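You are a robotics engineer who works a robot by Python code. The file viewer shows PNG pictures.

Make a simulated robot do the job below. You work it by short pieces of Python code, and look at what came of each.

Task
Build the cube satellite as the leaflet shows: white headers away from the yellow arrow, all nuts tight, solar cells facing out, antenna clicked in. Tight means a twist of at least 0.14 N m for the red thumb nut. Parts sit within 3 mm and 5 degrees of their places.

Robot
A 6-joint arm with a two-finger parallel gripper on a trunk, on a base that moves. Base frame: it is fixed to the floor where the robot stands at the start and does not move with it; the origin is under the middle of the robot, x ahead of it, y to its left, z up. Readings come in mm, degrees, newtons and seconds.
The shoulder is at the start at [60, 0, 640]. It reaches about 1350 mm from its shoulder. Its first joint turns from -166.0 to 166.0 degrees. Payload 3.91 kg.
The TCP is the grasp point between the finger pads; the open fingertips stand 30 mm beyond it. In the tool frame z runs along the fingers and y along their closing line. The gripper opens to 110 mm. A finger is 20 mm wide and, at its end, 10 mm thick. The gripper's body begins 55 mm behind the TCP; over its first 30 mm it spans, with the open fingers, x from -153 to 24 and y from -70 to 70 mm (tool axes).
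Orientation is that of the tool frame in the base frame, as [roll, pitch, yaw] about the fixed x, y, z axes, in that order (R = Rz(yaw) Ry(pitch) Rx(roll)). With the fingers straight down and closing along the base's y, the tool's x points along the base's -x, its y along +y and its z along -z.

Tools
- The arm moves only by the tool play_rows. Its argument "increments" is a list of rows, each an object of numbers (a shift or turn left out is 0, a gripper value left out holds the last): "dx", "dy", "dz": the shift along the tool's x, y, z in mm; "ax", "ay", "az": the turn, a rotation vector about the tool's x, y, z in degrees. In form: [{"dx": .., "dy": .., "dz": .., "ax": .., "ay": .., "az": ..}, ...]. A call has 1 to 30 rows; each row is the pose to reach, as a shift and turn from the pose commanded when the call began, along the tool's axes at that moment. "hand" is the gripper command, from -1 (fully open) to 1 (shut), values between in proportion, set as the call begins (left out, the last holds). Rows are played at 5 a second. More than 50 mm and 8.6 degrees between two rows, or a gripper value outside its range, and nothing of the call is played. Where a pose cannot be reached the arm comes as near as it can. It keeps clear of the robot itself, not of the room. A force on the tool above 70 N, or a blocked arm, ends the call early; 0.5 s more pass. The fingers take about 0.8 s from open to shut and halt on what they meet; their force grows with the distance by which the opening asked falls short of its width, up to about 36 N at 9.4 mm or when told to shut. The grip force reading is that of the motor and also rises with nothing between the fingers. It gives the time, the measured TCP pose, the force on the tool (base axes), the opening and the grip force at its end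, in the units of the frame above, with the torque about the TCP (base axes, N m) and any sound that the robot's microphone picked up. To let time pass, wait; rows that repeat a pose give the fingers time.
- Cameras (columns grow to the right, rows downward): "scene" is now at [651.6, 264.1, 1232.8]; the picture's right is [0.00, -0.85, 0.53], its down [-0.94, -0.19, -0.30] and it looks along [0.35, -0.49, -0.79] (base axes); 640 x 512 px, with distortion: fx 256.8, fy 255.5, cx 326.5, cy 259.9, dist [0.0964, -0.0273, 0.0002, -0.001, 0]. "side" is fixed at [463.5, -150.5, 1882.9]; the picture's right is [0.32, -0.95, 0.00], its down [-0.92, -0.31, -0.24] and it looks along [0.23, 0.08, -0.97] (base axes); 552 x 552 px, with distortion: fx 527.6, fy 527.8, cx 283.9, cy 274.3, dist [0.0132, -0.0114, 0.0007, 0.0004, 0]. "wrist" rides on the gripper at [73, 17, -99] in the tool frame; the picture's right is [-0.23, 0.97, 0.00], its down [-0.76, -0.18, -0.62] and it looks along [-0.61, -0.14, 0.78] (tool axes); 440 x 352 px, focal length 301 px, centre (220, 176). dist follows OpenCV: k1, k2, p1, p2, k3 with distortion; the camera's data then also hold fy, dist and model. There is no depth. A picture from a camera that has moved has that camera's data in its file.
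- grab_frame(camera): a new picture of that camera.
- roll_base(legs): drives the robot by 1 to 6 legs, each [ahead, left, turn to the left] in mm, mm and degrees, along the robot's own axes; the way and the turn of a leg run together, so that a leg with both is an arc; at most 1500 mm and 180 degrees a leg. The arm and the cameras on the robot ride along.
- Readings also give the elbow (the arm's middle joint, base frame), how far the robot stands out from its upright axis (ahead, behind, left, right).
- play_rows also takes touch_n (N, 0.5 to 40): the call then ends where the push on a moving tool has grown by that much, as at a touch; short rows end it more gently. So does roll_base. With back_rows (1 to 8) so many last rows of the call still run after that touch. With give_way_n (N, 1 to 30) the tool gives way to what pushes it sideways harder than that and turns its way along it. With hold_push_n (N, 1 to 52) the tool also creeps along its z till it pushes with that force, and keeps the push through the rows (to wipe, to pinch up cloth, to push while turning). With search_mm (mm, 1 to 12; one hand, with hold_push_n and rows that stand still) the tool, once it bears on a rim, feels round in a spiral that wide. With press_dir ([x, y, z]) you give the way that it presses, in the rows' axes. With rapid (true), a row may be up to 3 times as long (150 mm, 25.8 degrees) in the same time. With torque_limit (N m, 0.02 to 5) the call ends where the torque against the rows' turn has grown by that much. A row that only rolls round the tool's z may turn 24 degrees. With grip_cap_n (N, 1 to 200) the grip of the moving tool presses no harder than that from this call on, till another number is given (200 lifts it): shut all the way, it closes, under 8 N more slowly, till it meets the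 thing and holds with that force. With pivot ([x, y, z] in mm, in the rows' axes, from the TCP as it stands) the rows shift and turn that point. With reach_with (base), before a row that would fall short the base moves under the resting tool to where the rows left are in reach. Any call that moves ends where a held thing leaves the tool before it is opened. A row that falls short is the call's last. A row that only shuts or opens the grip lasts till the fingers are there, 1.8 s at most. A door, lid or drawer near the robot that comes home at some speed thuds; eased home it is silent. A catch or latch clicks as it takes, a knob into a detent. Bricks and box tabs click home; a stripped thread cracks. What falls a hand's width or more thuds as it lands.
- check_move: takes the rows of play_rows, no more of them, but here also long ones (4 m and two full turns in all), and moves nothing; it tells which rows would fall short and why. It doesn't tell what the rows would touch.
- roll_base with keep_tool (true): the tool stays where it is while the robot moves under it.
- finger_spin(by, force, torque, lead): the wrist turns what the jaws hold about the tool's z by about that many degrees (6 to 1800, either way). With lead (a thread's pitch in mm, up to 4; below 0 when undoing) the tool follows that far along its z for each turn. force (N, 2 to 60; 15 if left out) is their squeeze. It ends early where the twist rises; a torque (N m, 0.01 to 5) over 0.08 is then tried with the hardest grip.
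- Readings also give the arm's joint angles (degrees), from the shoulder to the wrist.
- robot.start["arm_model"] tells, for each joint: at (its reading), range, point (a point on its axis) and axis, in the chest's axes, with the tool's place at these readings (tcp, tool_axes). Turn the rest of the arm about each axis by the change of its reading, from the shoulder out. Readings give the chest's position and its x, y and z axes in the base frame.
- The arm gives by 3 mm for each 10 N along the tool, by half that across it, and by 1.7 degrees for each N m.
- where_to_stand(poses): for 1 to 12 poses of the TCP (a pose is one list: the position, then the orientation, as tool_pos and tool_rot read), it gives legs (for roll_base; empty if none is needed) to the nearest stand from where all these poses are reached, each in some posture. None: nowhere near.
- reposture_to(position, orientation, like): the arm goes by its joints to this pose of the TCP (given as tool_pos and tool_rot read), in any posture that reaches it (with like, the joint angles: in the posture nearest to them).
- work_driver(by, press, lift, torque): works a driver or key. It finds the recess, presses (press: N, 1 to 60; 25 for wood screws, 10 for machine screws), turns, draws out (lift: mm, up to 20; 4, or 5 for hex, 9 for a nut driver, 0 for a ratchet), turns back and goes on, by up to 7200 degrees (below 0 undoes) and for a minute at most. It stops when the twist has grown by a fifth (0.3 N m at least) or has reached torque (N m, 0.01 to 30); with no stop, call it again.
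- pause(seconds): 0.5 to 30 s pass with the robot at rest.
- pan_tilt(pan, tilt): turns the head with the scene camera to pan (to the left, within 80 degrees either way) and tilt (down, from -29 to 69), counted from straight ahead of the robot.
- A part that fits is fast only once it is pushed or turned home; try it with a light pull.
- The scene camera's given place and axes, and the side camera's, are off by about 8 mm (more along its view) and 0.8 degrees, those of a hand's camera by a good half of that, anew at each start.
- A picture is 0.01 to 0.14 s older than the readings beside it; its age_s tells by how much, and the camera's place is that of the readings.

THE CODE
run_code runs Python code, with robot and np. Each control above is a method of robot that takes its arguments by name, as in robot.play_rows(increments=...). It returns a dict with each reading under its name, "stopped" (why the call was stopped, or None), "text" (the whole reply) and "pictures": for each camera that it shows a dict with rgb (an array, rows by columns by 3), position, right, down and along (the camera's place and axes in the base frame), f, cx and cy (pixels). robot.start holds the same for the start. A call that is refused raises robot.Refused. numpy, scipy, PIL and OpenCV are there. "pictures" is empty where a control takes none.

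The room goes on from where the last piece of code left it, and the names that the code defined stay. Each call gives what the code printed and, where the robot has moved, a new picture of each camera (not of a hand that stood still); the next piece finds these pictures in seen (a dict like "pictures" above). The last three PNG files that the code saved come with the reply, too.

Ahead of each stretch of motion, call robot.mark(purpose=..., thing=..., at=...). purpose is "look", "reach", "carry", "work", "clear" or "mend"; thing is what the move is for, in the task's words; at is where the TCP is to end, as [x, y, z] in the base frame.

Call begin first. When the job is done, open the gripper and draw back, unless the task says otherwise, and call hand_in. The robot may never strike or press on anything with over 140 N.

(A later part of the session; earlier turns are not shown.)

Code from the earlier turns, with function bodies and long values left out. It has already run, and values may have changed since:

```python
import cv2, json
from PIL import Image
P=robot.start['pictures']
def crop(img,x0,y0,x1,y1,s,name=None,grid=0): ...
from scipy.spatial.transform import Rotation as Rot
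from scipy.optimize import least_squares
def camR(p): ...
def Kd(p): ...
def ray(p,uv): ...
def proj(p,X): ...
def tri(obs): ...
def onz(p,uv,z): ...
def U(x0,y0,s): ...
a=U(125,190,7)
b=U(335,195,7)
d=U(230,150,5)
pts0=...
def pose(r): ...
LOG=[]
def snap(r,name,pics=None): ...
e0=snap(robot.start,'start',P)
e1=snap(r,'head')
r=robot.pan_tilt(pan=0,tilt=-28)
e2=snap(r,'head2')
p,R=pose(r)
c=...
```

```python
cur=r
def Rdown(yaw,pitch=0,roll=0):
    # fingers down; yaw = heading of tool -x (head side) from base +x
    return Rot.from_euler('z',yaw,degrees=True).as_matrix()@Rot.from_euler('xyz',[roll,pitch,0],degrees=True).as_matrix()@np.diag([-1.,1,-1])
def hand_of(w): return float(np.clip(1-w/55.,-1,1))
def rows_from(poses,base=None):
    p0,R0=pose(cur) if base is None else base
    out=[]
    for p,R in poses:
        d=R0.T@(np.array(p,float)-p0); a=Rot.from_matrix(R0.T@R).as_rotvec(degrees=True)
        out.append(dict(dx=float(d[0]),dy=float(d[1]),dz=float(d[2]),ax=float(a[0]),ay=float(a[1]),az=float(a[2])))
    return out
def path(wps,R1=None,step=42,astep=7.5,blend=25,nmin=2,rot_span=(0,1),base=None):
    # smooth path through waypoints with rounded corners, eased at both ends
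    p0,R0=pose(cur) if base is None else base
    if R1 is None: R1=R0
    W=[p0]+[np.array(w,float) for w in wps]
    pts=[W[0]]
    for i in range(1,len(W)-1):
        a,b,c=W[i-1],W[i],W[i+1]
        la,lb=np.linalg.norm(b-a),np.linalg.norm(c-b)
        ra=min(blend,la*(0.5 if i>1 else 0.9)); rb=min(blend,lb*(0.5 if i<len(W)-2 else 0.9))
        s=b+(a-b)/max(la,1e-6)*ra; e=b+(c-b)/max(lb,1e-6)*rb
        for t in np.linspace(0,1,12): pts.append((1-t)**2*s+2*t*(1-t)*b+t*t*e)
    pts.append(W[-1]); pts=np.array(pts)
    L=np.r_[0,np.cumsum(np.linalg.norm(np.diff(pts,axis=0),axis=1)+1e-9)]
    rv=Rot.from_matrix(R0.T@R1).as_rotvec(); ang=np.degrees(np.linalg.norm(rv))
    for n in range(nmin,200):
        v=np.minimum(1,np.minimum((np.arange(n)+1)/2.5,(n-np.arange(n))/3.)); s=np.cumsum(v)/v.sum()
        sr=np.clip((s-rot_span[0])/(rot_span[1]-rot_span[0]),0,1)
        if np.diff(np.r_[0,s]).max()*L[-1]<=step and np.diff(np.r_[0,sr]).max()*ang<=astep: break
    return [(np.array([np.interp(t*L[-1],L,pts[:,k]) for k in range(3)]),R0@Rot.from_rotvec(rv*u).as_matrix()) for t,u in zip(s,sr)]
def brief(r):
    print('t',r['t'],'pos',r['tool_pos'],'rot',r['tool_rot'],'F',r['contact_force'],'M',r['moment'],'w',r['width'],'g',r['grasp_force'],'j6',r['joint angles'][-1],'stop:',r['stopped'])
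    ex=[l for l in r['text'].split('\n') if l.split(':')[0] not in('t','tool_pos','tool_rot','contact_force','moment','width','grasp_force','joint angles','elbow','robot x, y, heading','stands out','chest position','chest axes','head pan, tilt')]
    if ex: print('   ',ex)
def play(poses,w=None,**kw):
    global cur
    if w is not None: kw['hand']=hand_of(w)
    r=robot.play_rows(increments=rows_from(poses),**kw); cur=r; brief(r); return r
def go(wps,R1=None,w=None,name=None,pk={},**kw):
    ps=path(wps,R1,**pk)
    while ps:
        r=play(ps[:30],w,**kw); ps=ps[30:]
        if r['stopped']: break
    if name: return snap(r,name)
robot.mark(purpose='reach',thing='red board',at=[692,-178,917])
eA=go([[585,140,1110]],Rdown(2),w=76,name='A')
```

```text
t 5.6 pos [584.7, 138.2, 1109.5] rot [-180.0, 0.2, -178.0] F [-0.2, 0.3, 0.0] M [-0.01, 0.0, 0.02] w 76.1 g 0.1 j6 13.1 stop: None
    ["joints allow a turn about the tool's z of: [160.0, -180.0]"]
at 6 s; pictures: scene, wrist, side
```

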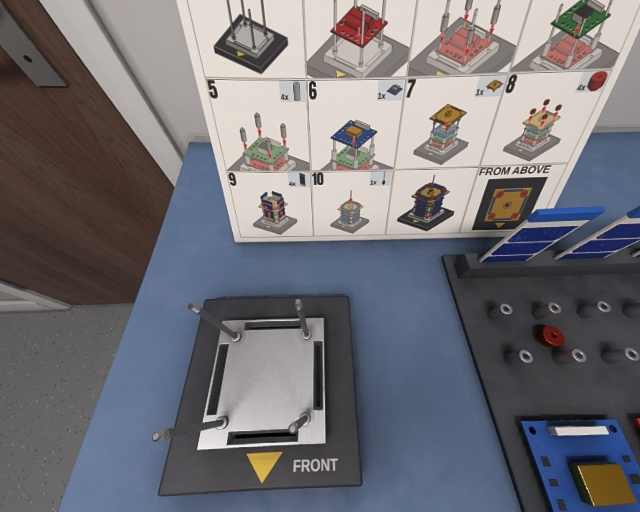

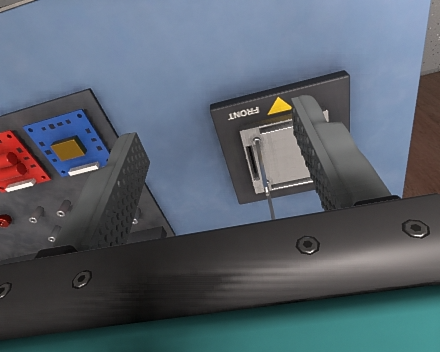

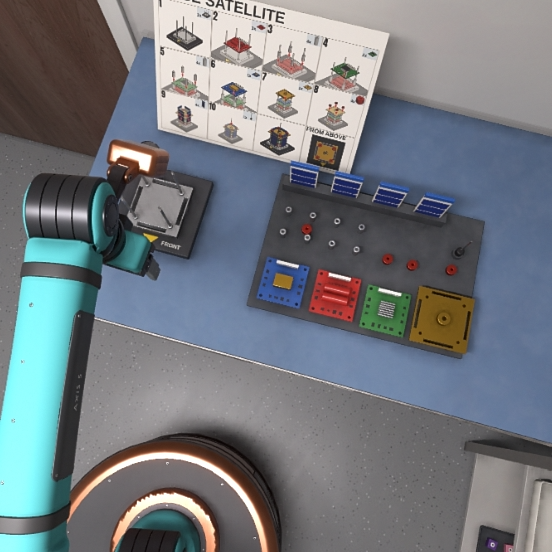

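```python
crop(eA['pics']['scene']['rgb'],200,70,610,245,3.6,'a.png')
crop(eA['pics']['scene']['rgb'],145,290,375,500,6,'b.png',10)
crop(eA['pics']['side']['rgb'],80,125,200,290,7,'c.png',10)
```

```text
at 6 s; pictures: a.png, b.png, c.png
```

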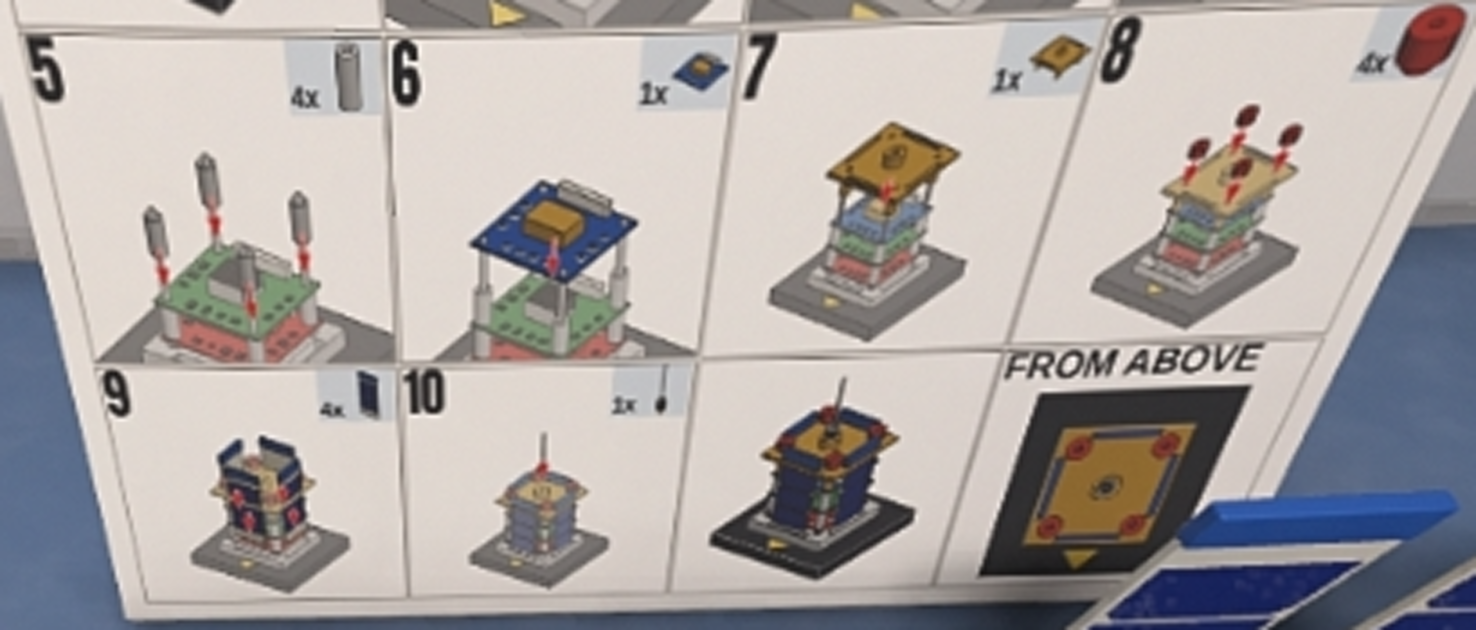

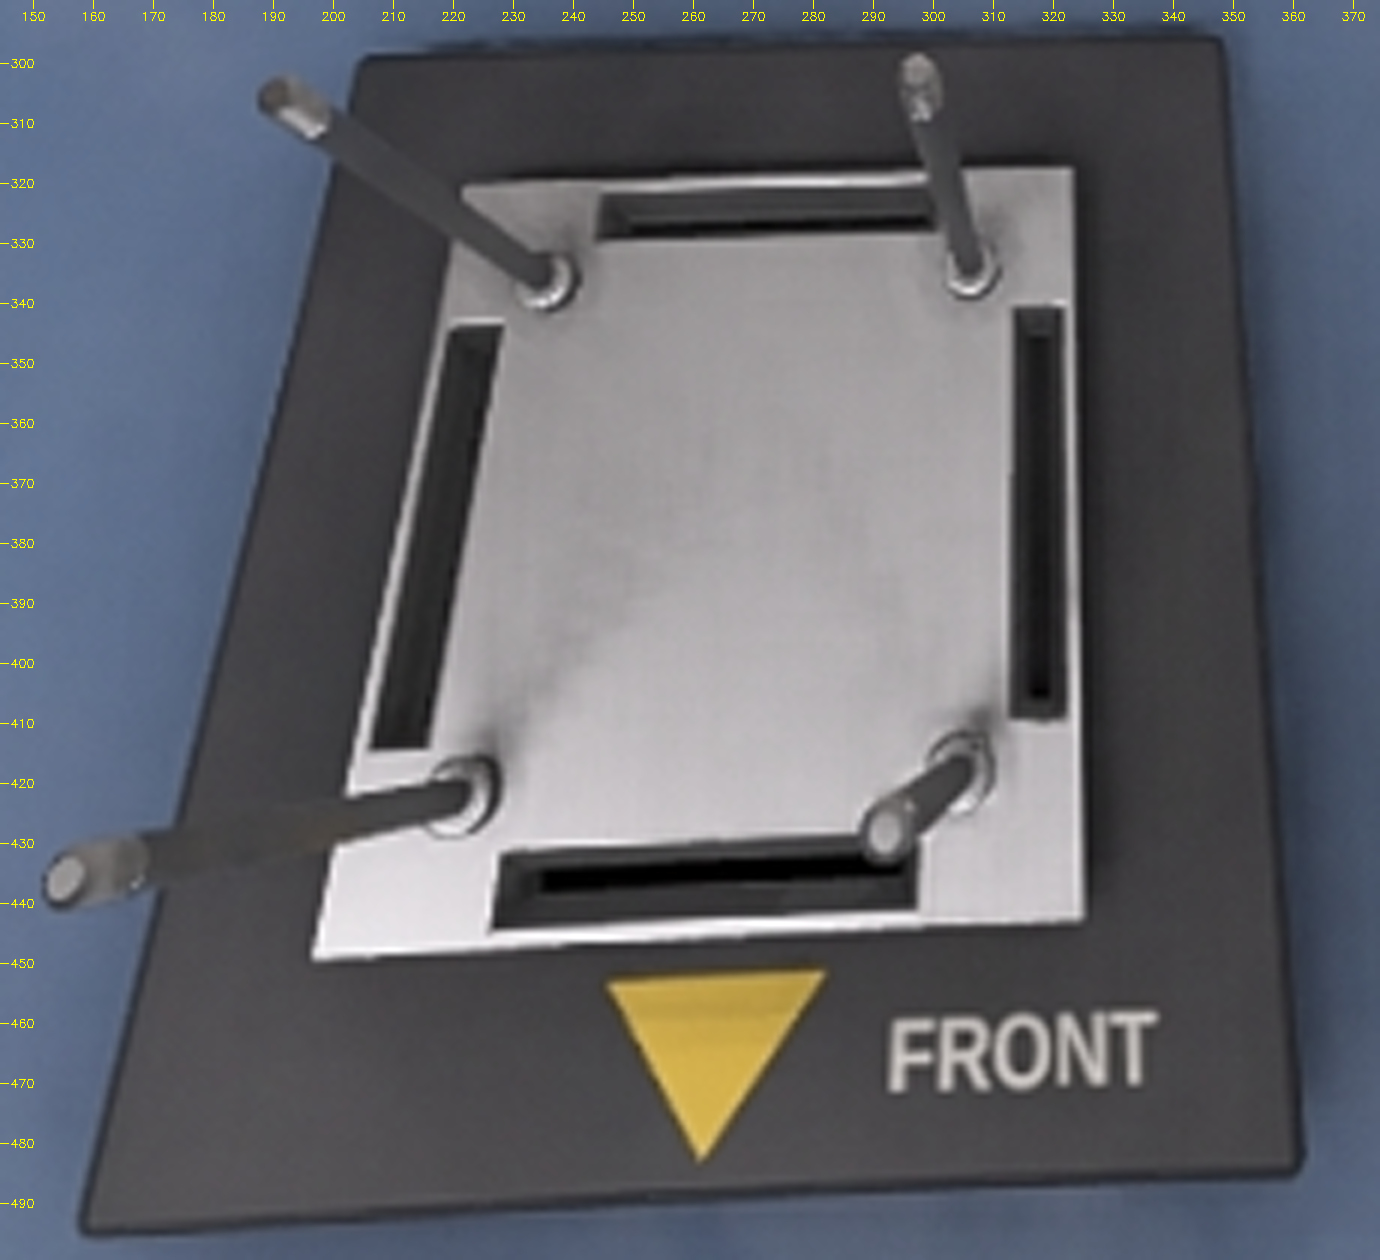

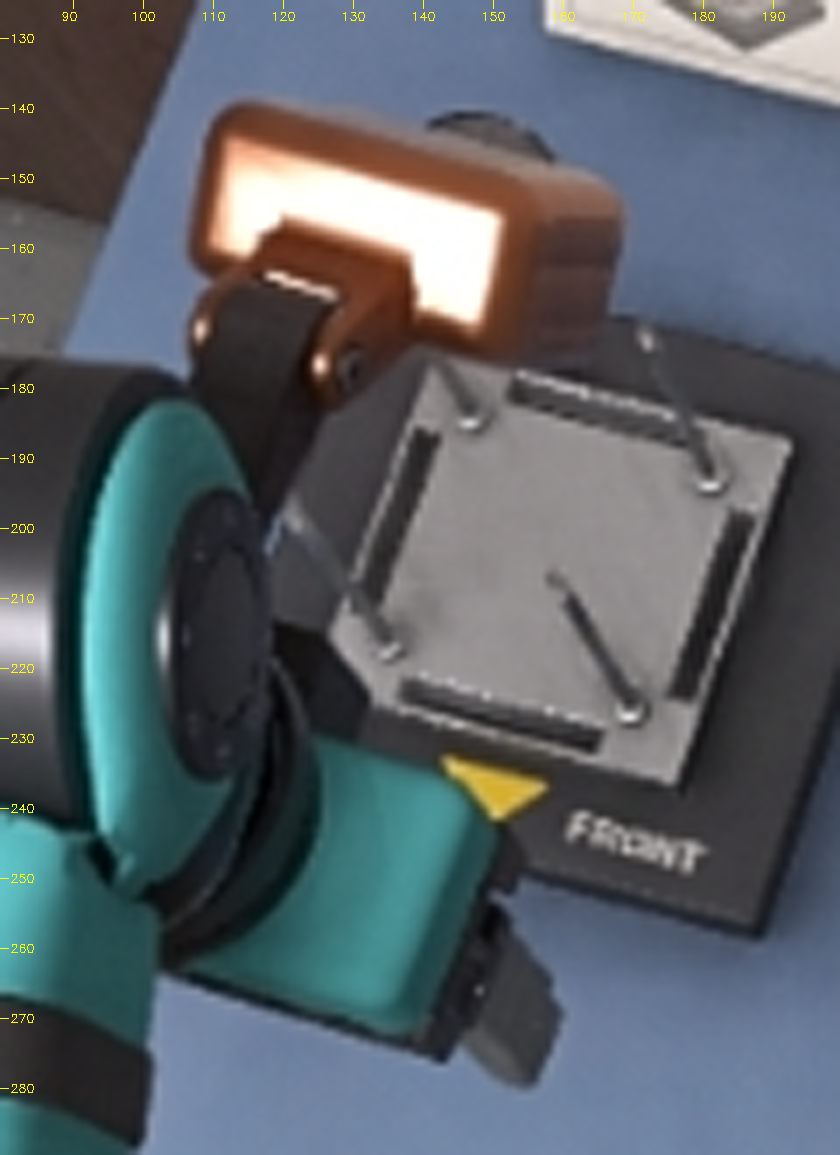

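```python
eB=go([[635,-110,1050]],Rdown(4.6),name='B')
crop(eB['pics']['scene']['rgb'],150,230,640,512,2.8,'a.png',20)
crop(eB['pics']['wrist']['rgb'],0,0,440,270,3,'b.png',20)
```

```text
t 8.5 pos [633.0, -109.8, 1052.3] rot [179.8, 0.1, -175.4] F [0.0, -0.2, 0.8] M [0.0, 0.0, 0.01] w 76.1 g 0.1 j6 -15.6 stop: None
    ["joints allow a turn about the tool's z of: [180.0, -150.0]"]
at 9 s; pictures: scene, wrist, side, a.png, b.png
```

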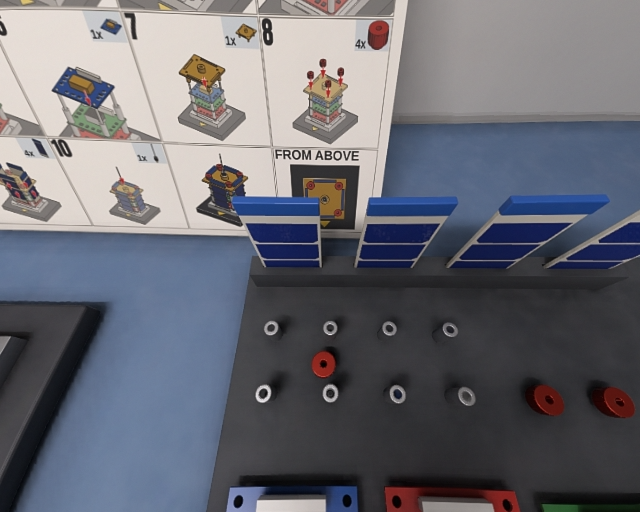

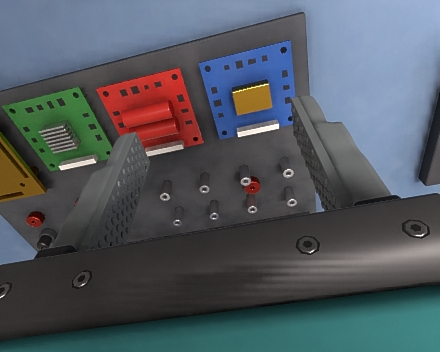

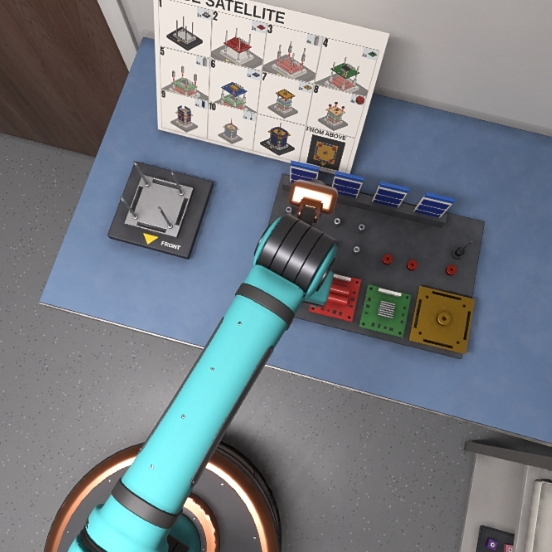

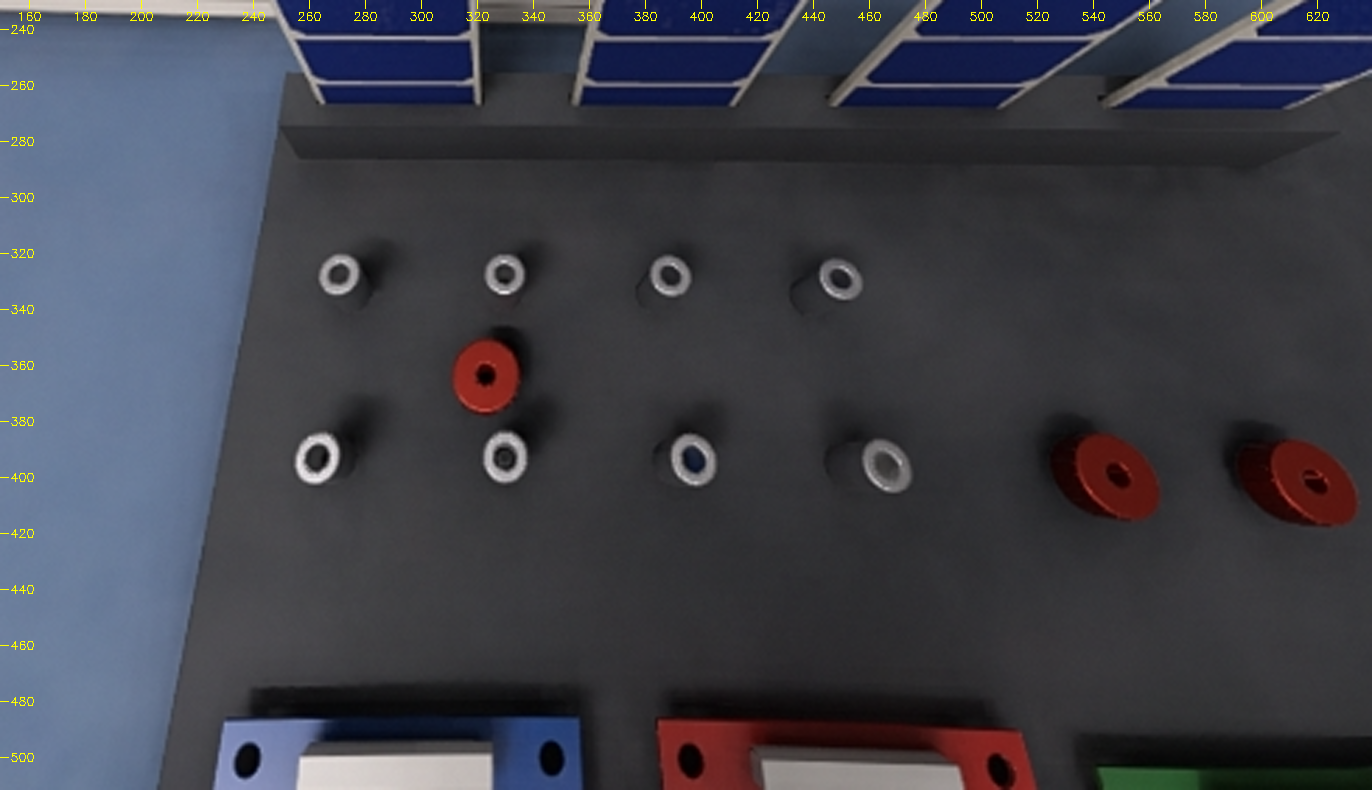

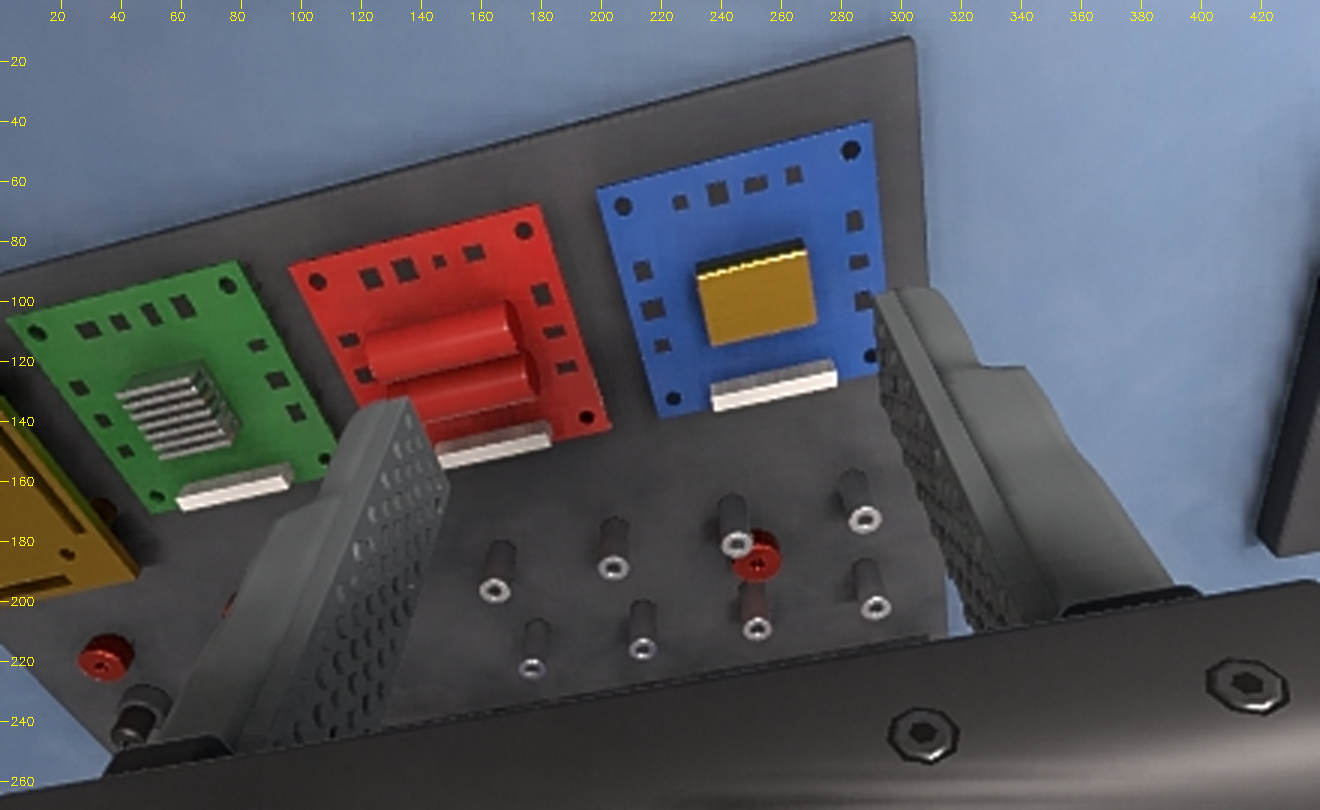

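```python
for e in (eA,eB):
    p,R=pose(e['r'])
    for c in('scene','wrist'):
        q=e['pics'][c]; print(c,R.T@(q['position']-p),(R.T@camR(q)).T.round(4).tolist())
    print(e['r']['robot x, y, heading'],e['r']['chest position'],e['r']['chest axes'],e['r']['joint angles'])
crop(e2['pics']['scene']['rgb'],330,245,500,400,8,'a.png',10)
crop(eA['pics']['scene']['rgb'],470,280,640,512,5,'b.png',10)
crop(eA['pics']['wrist']['rgb'],0,60,360,240,4,'c.png',10)
```

```text
scene [-153.61    0.75  -53.36] [[0.0023, -1.0, -0.0016], [0.8841, 0.0013, 0.4672], [-0.4672, -0.0025, 0.8841]]
wrist [  75.69   17.36 -101.36] [[-0.2307, 0.973, -0.0007], [-0.7611, -0.181, -0.6229], [-0.6062, -0.1432, 0.7823]]
[0.4, -1.5, -0.1] [61.8, -0.6, 639.0] [[1.0, -0.0001, -0.0026], [0.0001, 1.0, -0.0004], [0.0026, 0.0004, 1.0]] [-14.9, -4.9, 0.0, 91.1, 0.0, 93.6, 13.1]
scene [-155.43   -0.58  -52.83] [[-0.0003, -1.0, -0.0023], [0.8831, -0.0014, 0.4692], [-0.4692, -0.0019, 0.8831]]
wrist [ 72.64  15.63 -98.57] [[-0.2274, 0.9738, 0.0009], [-0.76, -0.1769, -0.6254], [-0.6089, -0.1429, 0.7803]]
[0.4, -1.5, -0.1] [61.5, -0.6, 639.3] [[1.0, 0.0, -0.0029], [0.0, 1.0, 0.0004], [0.0029, -0.0004, 1.0]] [11.0, -1.4, 0.0, 93.5, 0.2, 87.6, -15.6]
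at 9 s; pictures: a.png, b.png, c.png
```

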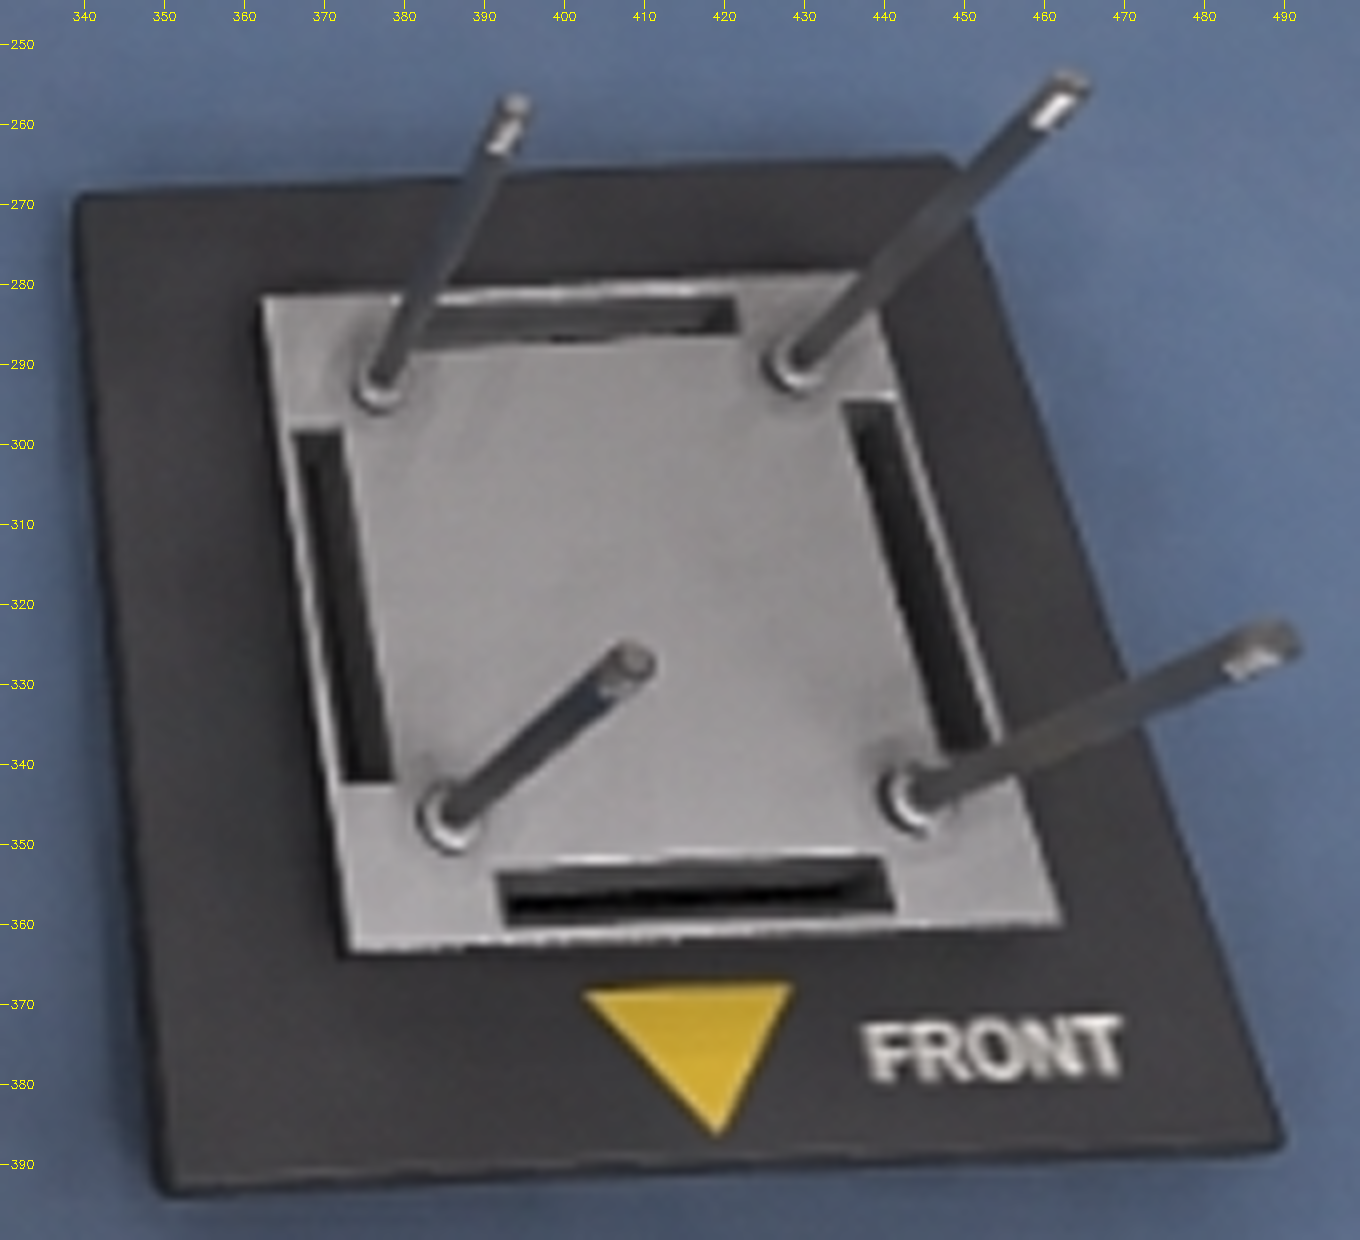

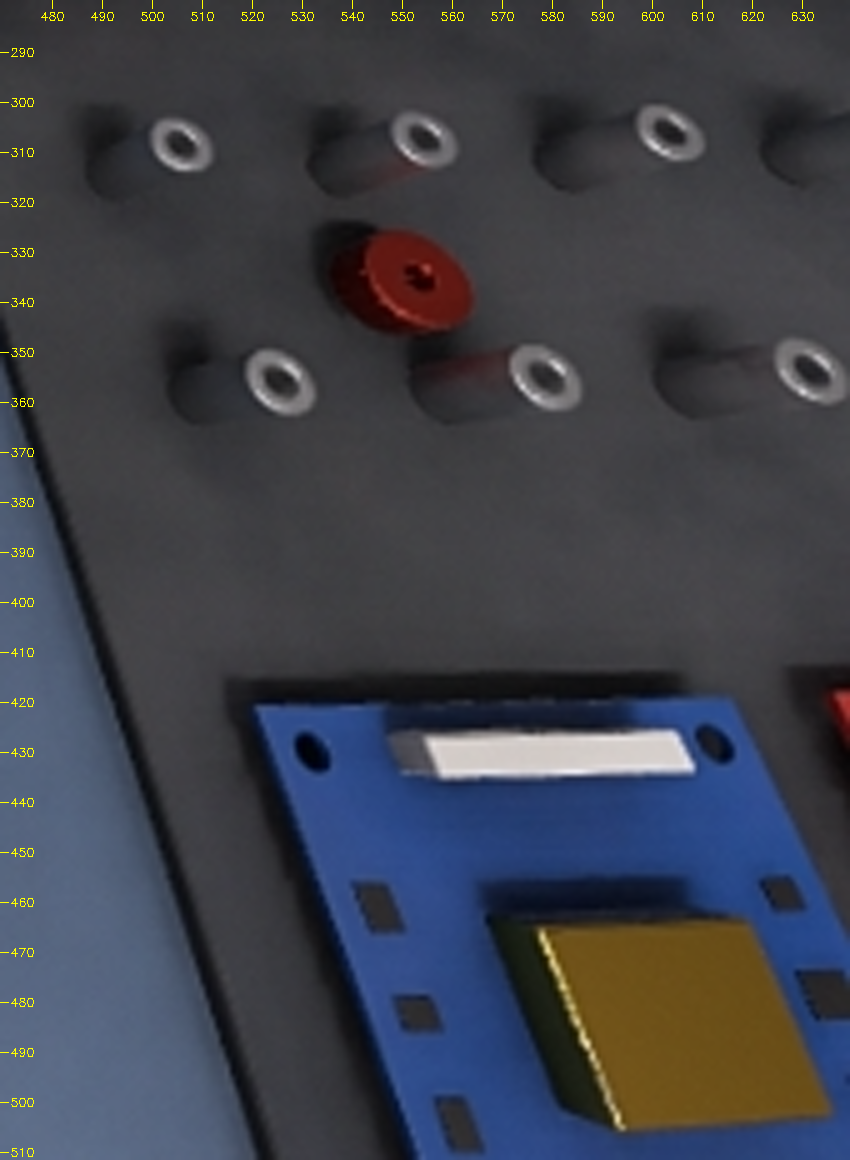

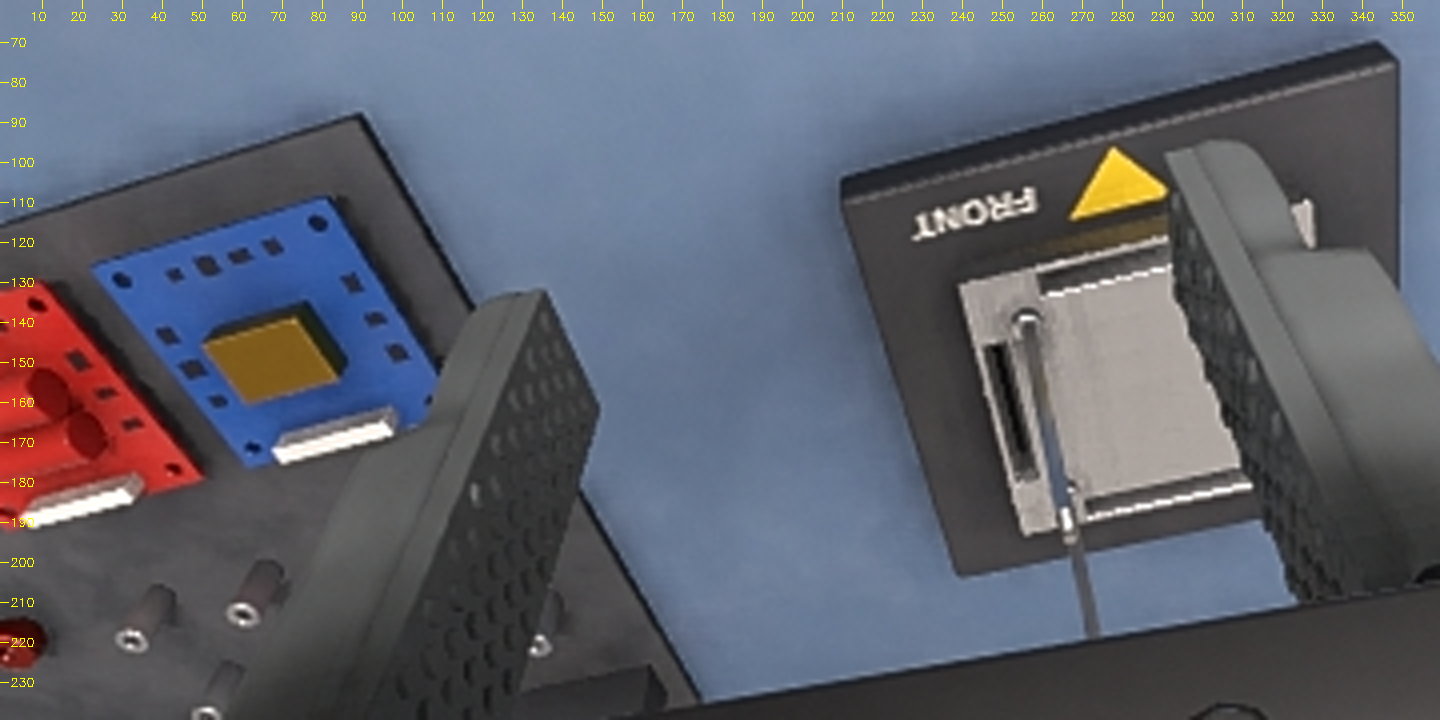

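```python
def gam(im,g=0.6): return (255*(im/255.)**g).astype(np.uint8)
ims=[crop(gam(e2['pics']['wrist']['rgb']),75,125,145,195,9,None,10),crop(gam(e2['pics']['wrist']['rgb']),310,75,380,145,9,None,10)]
ims2=[crop(gam(eB['pics']['wrist']['rgb']),100,120,170,190,9,None,10),crop(gam(eA['pics']['wrist']['rgb']),270,85,340,155,9,None,10)]
Image.fromarray(np.vstack([np.hstack(ims),np.hstack(ims2)])).save('a.png')
crop(eB['pics']['wrist']['rgb'],85,30,305,170,6,'b.png',10)
crop(eB['pics']['scene']['rgb'],220,180,640,300,3.4,'c.png',20)
```

```text
at 9 s; pictures: a.png, b.png, c.png
```

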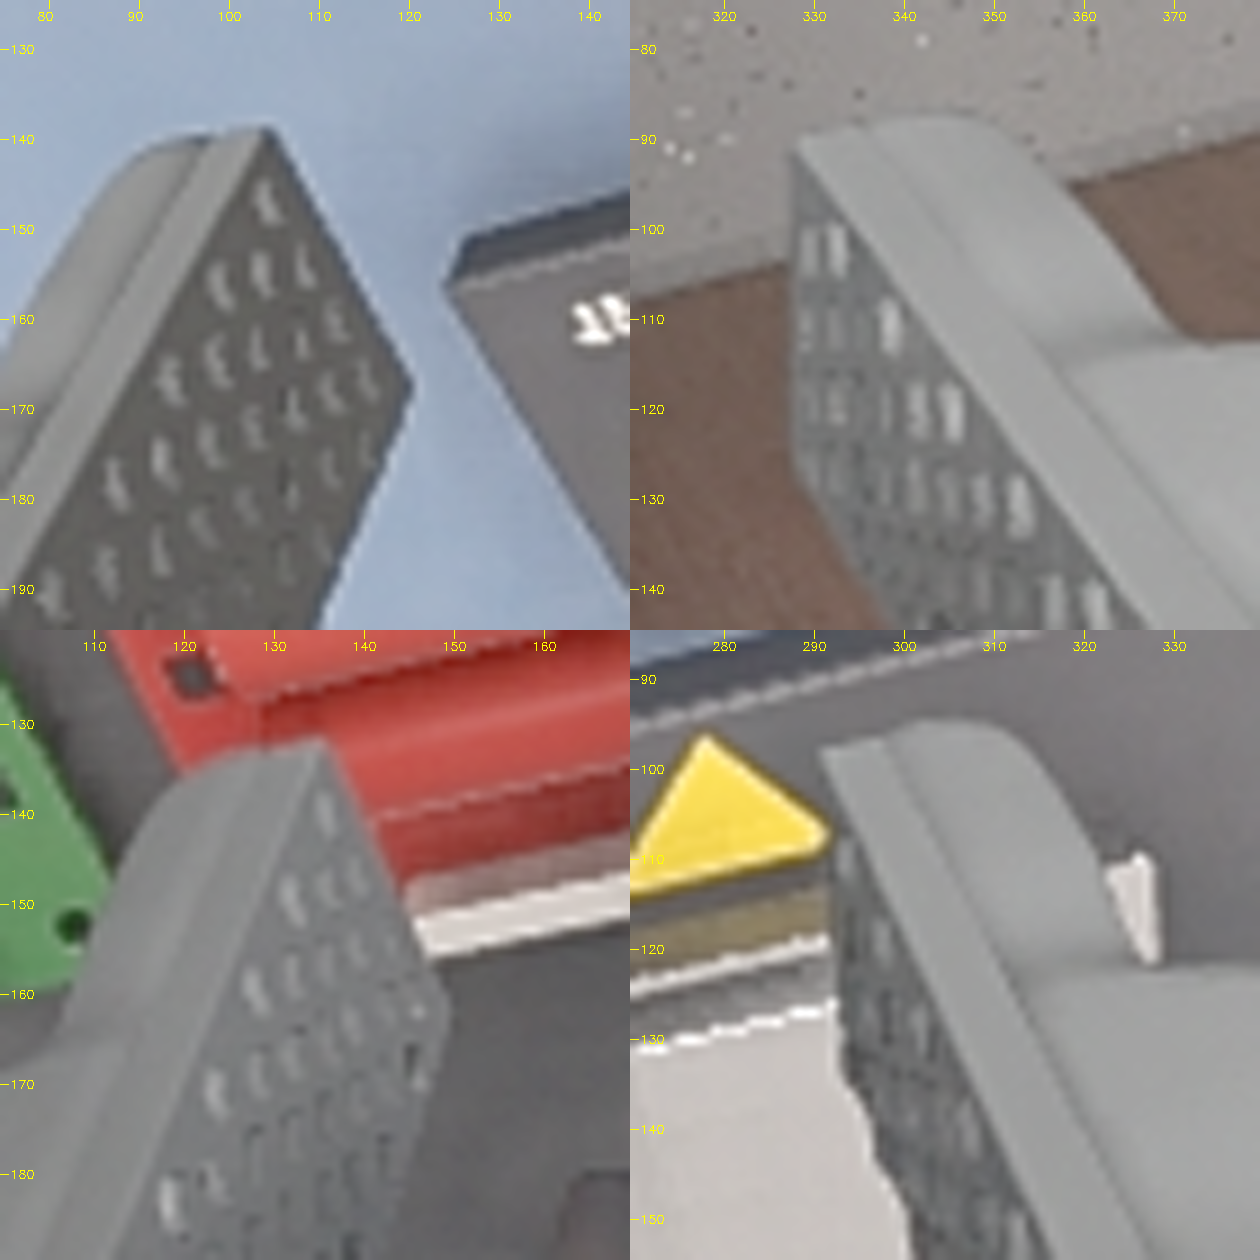

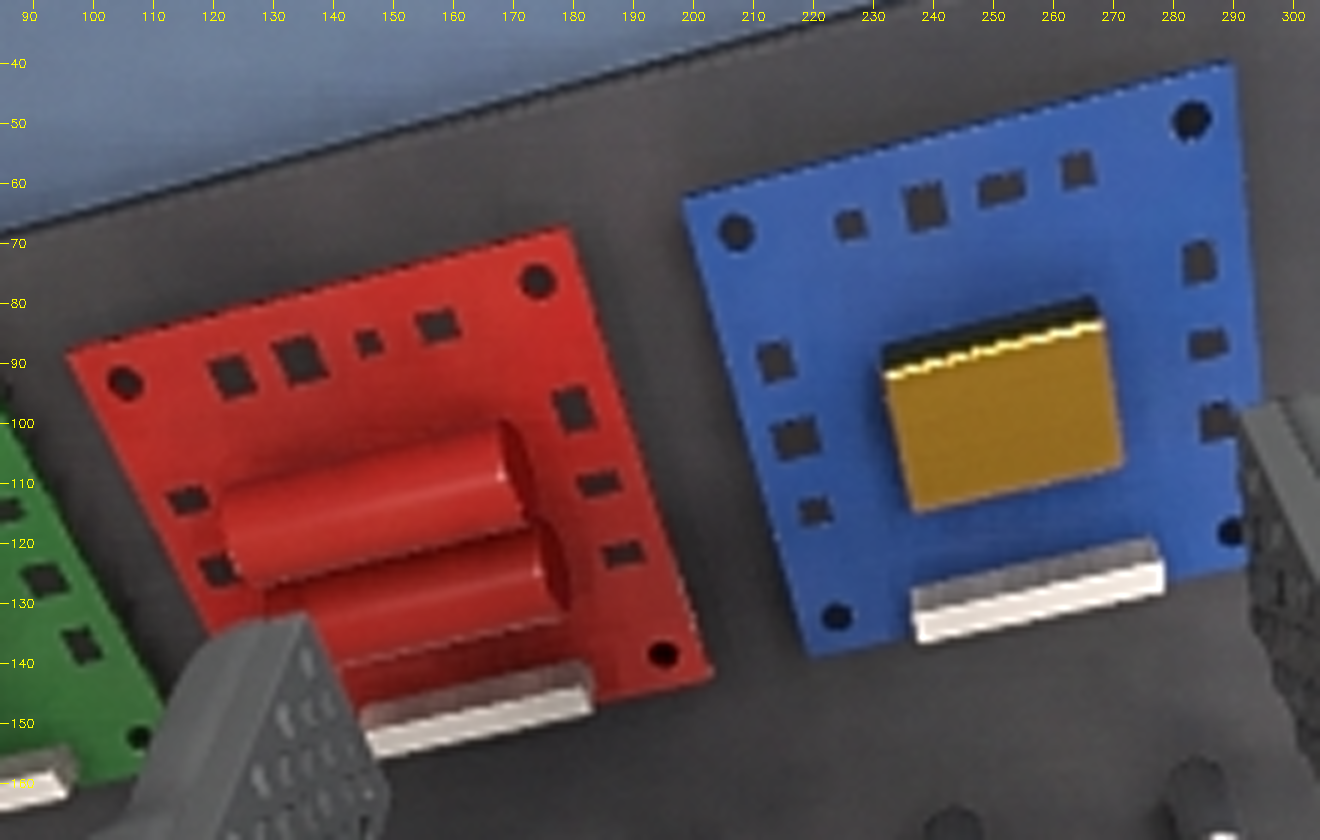

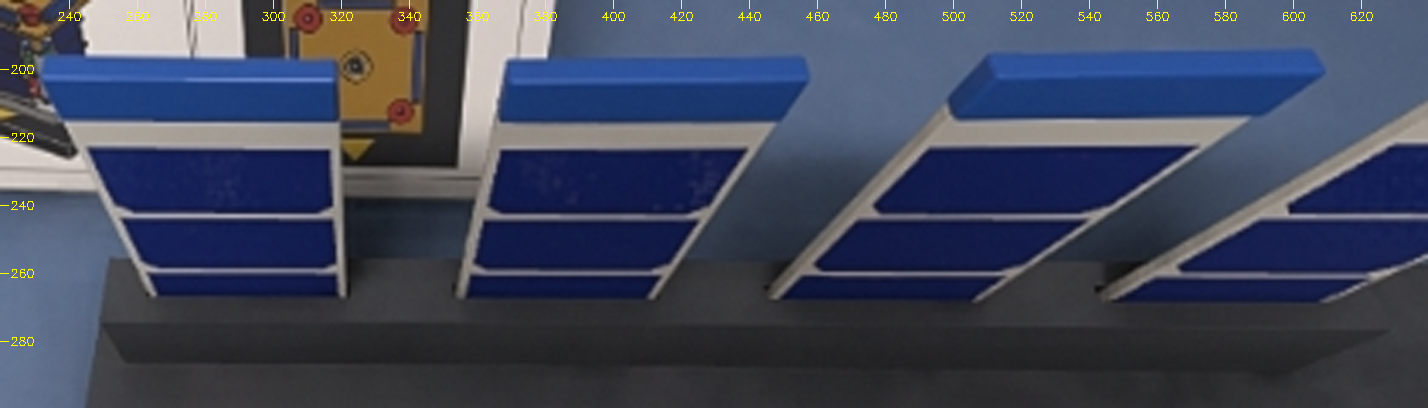

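```python
def T4(p,R):
    T=np.eye(4);T[:3,:3]=R;T[:3,3]=p;return T
def dT(v): return T4(v[:3],Rot.from_rotvec(v[3:],degrees=True).as_matrix())
def logT(T): return np.r_[T[:3,3],Rot.from_matrix(T[:3,:3]).as_rotvec(degrees=True)]
inv=np.linalg.inv
def camT(q): return T4(q['position'],camR(q))
def toolT(r): return T4(*pose(r))
def withT(q,T):
    o=dict(q);o['position']=T[:3,3];o['right'],o['down'],o['along']=T[:3,0],T[:3,1],T[:3,2];return o
def pj(q,T,X):
    X=np.asarray(X,float); one=X.ndim==1
    c=(X.reshape(-1,3)-T[:3,3])@T[:3,:3]
    x=c[:,0]/c[:,2]; y=c[:,1]/c[:,2]
    if 'dist' in q:
        d=q['dist'];r2=x*x+y*y;k=1+d[0]*r2+d[1]*r2**2
        x,y=x*k+2*d[2]*x*y+d[3]*(r2+2*x*x), y*k+d[2]*(r2+2*y*y)+2*d[3]*x*y
    o=np.c_[q['f']*x+q['cx']-0.5,q.get('fy',q['f'])*y+q['cy']-0.5]
    return o[0] if one else o
V={'0':e0,'2':e2,'A':eA,'B':eB}
OBS=[] # (view,cam,name,uv,sigma)
def add(v,c,f,dd,s=0.35):
    for k,xy in dd.items(): OBS.append((v,c,k,np.array(f(*xy)),s))
for k,(u1,u2) in pts0.items():
    if k.startswith('tray'): continue
    s=0.6 if k[:3] in('rod','ant') or k[0]=='n' else 0.35
    OBS.append(('0','scene',k,np.array(u1),s));OBS.append(('0','side',k,np.array(u2),s))
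add('0','scene',U(125,190,7),dict(plBL=(442,258)))
add('A','scene',U(145,290,6),dict(plFL=(312,960),plFR=(1085,918),plBR=(1074,167),plBL=(464,186),rodFL=(65,880),rodFR=(885,832),rodBL=(280,92),rodBR=(917,70),arrow=(701,1163),arrL=(607,984),arrR=(827,969)))
add('2','wrist',U(110,115,8),dict(plFL=(797,327),plFR=(298,455),plBR=(502,811),plBL=(946,710),arrow=(503,250),arrL=(612,315),arrR=(462,355)))
add('2','wrist',U(110,115,8),dict(rodFL=(717,788),rodFR=(328,868)),0.6)
add('2','scene',U(330,245,8),dict(plFL=(349,952),plFR=(1063,923),plBL=(262,297),arrow=(717,1138),arrL=(582,991),arrR=(792,984)))
add('2','scene',U(330,245,8),dict(rodFL=(634,661),rodFR=(1282,637),rodBL=(515,103),rodBR=(1072,81)),0.5)
add('A','scene',U(470,280,5),dict(s0=(181,144),s1=(424,138),s2=(670,132),s4=(280,381),s5=(545,378),s6=(811,371),n0=(420,277),blBL=(312,752),blBR=(714,744)))
add('A','wrist',U(0,60,4),dict(blFL=(318,222),blFR=(121,279),blBR=(253,448),rdFL=(37,304),rdBL=(174,469),s5=(243,614),s6=(132,640),plFR=(959,285),plBR=(1025,535),arrow=(1114,146),arrR=(1069,220),rodFR=(1070,540)),0.45)
add('B','scene',U(150,230,2.8),dict(s0=(339.5,274),s1=(505,274),s2=(670,275),s3=(841,279),s4=(317,458),s5=(505.5,457),s6=(694,460),s7=(887,465),n0=(486,375),n1=(1119,475),n2=(1316,482),blBL=(247,760),blBR=(552,758),rdBL=(691,761),rdBR=(1001,770)),0.45)
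add('B','wrist',U(85,30,6),dict(blFL=(1191,119),blFR=(736,232),blBR=(837,616),rdFL=(537,282),rdFR=(125,383),rdBL=(663,654),grBL=(139,737)))
add('B','wrist',U(0,0,3),dict(grFL=(228,285),grFR=(38,332),grBR=(157,497),s4=(865,519),s5=(737,543),s6=(613,567),s7=(495,590),s0=(876,607),s1=(757,628),s2=(643,648),s3=(533,668),n0=(757,562),n3=(101,665),tpBL=(67,553)),0.45)
add('0','side',U(230,150,5),dict(rdBR=(635,661),grBR=(885,737)))
FING=[((1,-1,109.9),U(75,125,9)(267,124)),((-1,-1,109.9),U(75,125,9)(415,385)),((1,1,109.9),U(310,75,9)(790-630,141)),((-1,1,109.9),U(310,75,9)(791-630,468)),
      ((1,-1,76.1),U(100,120,9)(321,735-630)),((-1,-1,76.1),U(100,120,9)(452,1008-630)),((1,1,76.1),U(270,85,9)(820-630,747-630))]
SG={'FL':(-1,1),'FR':(-1,-1),'BL':(1,1),'BR':(1,-1)}
def Rz2(a):
    a=np.radians(a);return np.array([[np.cos(a),-np.sin(a)],[np.sin(a),np.cos(a)]])
def sq(c,h,k,z): return np.r_[c[:2]+Rz2(c[2])@(np.array(SG[k])*h),z]
def point(Q,k):
    if k.startswith('rod'): return sq(Q['jig'],Q['h'][0],k[3:],Q['zrod'][0])
    if k[:2]=='pl': return sq(Q['jig'],Q['hp'][0],k[2:],Q['zpl'][0])
    if k[:2] in('bl','rd','gr'): return sq(Q[k[:2]],Q['h'][0],k[2:],Q['zb'][0])
    if k[:2]=='tp': return sq(Q['tp'],Q['h'][0],k[2:],Q['ztp'][0])
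    if k[0]=='s': return np.r_[Q[k],Q['zs'][0]]
    if k[0]=='n': return np.r_[Q[k],Q['zn'][0]]
    if k[:3]=='arr': return np.r_[Q[k],Q['zar'][0]]
    return Q[k]
Q=dict(jig=[747,204,4.5],h=[35.5],hp=[51],zrod=[1010],zpl=[910],zb=[880],ztp=[896],zs=[897],zn=[884],zar=[898],bl=[688,-72,4.6],rd=[696,-179,4.6],gr=[698,-279,4.6],tp=[712,-380,4.6],fx=[10],fz=[30],fy=[0])
for k,(u1,u2) in pts0.items():
    X,_=tri([(P['scene'],u1),(P['side'],u2)])
    if k[0] in 'sn' or k[:3]=='arr': Q[k]=X[:2]
    if k=='anttip': Q[k]=X
for k in('dW','dS','dSide','Wn','Sn'): Q[k]=np.zeros(6)
for v in V: Q['H'+v]=np.zeros(6)
Q={k:np.array(v,float) for k,v in Q.items()}
W0=inv(toolT(e2['r']))@camT(e2['pics']['wrist']); W0[:3,3]=[73,17,-99]
S0=inv(toolT(e2['r']))@camT(e2['pics']['scene'])
S00=inv(toolT(e0['r']))@camT(e0['pics']['scene'])
Q['S00']=np.zeros(6)
def Hof(Q,v):
    return toolT(V[v]['r'])@dT(Q['H'+v]) if v!='0' else toolT(V['2']['r'])@dT(Q['H2'])
def Cof(Q,v,c):
    if c=='side': return camT(P['side'])@dT(Q['dSide'])
    if c=='wrist': return Hof(Q,v)@W0@dT(Q['Wn'])@dT(Q['dW'])
    if v=='0': return Hof(Q,v)@S00@dT(Q['S00'])@dT(Q['dS'])
    return Hof(Q,v)@S0@dT(Q['Sn'])@dT(Q['dS'])
del Q['H0']
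sH=np.r_[[0.9]*3,[0.12]*3]
def resid(Q,verbose=False):
    R=[];C={}
    for v,c,k,uv,s in OBS:
        if (v,c) not in C: C[v,c]=Cof(Q,v,c)
        e=pj(V[v]['pics'][c],C[v,c],point(Q,k))-uv; R.append(e/s)
        if verbose and np.linalg.norm(e)>0.9: print(v,c,k,e)
    Wt=W0@dT(Q['Wn'])@dT(Q['dW'])
    for (sx,sy,w),uv in FING:
        e=pj(P['wrist'],Wt,[sx*Q['fx'][0],sy*(w/2+Q['fy'][0]),Q['fz'][0]])-uv; R.append(e/0.5)
        if verbose: print('finger',e)
    R+= [(Q['fx']-10)/0.5,(Q['fz']-30)/0.4,Q['fy']/0.5]
    for v in V:
        if v=='0': continue
        H=Hof(Q,v); R.append(Q['H'+v]/sH)
        R.append(logT(inv(H@W0@dT(Q['Wn']))@camT(V[v]['pics']['wrist']))/sH)
        R.append(logT(inv(H@S0@dT(Q['Sn']))@camT(V[v]['pics']['scene']))/sH)
    R.append(Q['S00']/(sH*1.5)); R.append(Q['Wn']/np.r_[[0.4]*3,[0.2]*3])
    R.append(Q['dW']/np.r_[[3.]*3,[0.4]*3]);R.append(Q['dS']/np.r_[[6.]*3,[0.7]*3]);R.append(Q['dSide']/np.r_[6,6,10,[0.7]*3])
    return np.concatenate(R)
def solve(Q,fun,keys=None,loss='soft_l1'):
    keys=list(Q) if keys is None else keys
    n=np.cumsum([0]+[len(Q[k]) for k in keys])
    def un(x):
        q=dict(Q)
        for i,k in enumerate(keys): q[k]=x[n[i]:n[i+1]]
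        return q
    s=least_squares(lambda x:fun(un(x)),np.concatenate([Q[k] for k in keys]),loss=loss,f_scale=2,x_scale=1.0,diff_step=None,max_nfev=40)
    sd=np.sqrt(np.abs(np.diag(np.linalg.pinv(s.jac.T@s.jac))))
    return un(s.x),{k:sd[n[i]:n[i+1]] for i,k in enumerate(keys)},s
Q,SD,s=solve(Q,resid)
print(s.cost,len(s.fun)); resid(Q,True)
for k in Q: print(k,Q[k],'+-',SD[k])
```

```text
340.19299458789834 429
A wrist s5 [28.45 -6.49]
A wrist s6 [27.32 -6.21]
finger [ 0.12 -0.23]
finger [-0.12  0.39]
finger [-0.02 -0.43]
finger [ 0.24 -0.43]
finger [0.3  0.12]
finger [-0.07  0.31]
finger [-0.42  0.27]
jig [749.91 203.11   3.79] +- [0.98 0.65 0.11]
h [36.04] +- [0.09]
hp [54.] +- [0.15]
zrod [988.05] +- [1.25]
zpl [884.29] +- [1.42]
zb [866.69] +- [1.3]
ztp [884.95] +- [1.44]
zs [881.9] +- [1.29]
zn [870.98] +- [1.37]
zar [871.35] +- [1.41]
bl [686.3  -81.63   4.94] +- [0.95 0.7  0.15]
rd [ 695.39 -186.41    5.  ] +- [1.01 0.84 0.18]
gr [ 698.37 -288.27    4.89] +- [1.11 1.04 0.24]
tp [ 713.35 -393.33    5.06] +- [1.24 1.31 0.32]
fx [9.66] +- [0.13]
fz [29.98] +- [0.39]
fy [0.43] +- [0.36]
arrow [669.76 198.  ] +- [0.94 0.65]
arrL [688.95 215.34] +- [0.96 0.67]
arrR [691.15 182.98] +- [0.95 0.66]
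s0 [828.61 -44.19] +- [1.11 0.78]
s1 [832.93 -94.09] +- [1.13 0.83]
s2 [ 837.28 -143.86] +- [1.17 0.89]
s3 [ 841.43 -193.81] +- [1.22 0.98]
s4 [780.64 -48.27] +- [1.04 0.74]
s5 [784.94 -98.25] +- [1.07 0.79]
s6 [ 789.34 -148.25] +- [1.1  0.86]
s7 [ 793.7  -197.95] +- [1.14 0.95]
n0 [805.71 -90.94] +- [1.1  0.82]
n1 [ 799.44 -263.26] +- [1.21 1.14]
n2 [ 803.58 -313.2 ] +- [1.26 1.28]
n3 [ 819.29 -388.27] +- [1.49 1.51]
anttip [ 859.53 -394.19  938.72] +- [1.76 1.84 2.03]
dW [ 1.33  0.64 -3.1   0.32  0.52  0.3 ] +- [0.49 0.58 1.18 0.14 0.12 0.1 ]
dS [-3.61  8.74 -1.89  0.44 -0.17 -0.54] +- [0.76 0.91 1.33 0.1  0.1  0.11]
dSide [ 0.04  1.29  1.89 -0.21  0.46 -0.27] +- [3.5  4.02 2.1  0.22 0.19 0.1 ]
Wn [-0.21  0.01 -0.33  0.03 -0.    0.03] +- [0.37 0.36 0.39 0.09 0.09 0.09]
Sn [-0.54 -0.44  0.85 -0.08  0.06 -0.04] +- [0.66 0.63 0.66 0.09 0.09 0.09]
H2 [ 0.59 -0.57 -0.46 -0.03 -0.02 -0.01] +- [0.54 0.56 0.52 0.08 0.08 0.07]
HA [ 1.02  0.79 -0.78 -0.11  0.08  0.08] +- [0.49 0.49 0.5  0.08 0.08 0.07]
HB [-0.78 -0.78 -0.1  -0.01 -0.07 -0.  ] +- [0.56 0.59 0.52 0.08 0.08 0.07]
S00 [-1.22 -0.44 -0.19  0.07 -0.1   0.07] +- [0.95 0.84 0.83 0.12 0.11 0.11]
at 9 s; pictures: none, as the robot has not moved
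```

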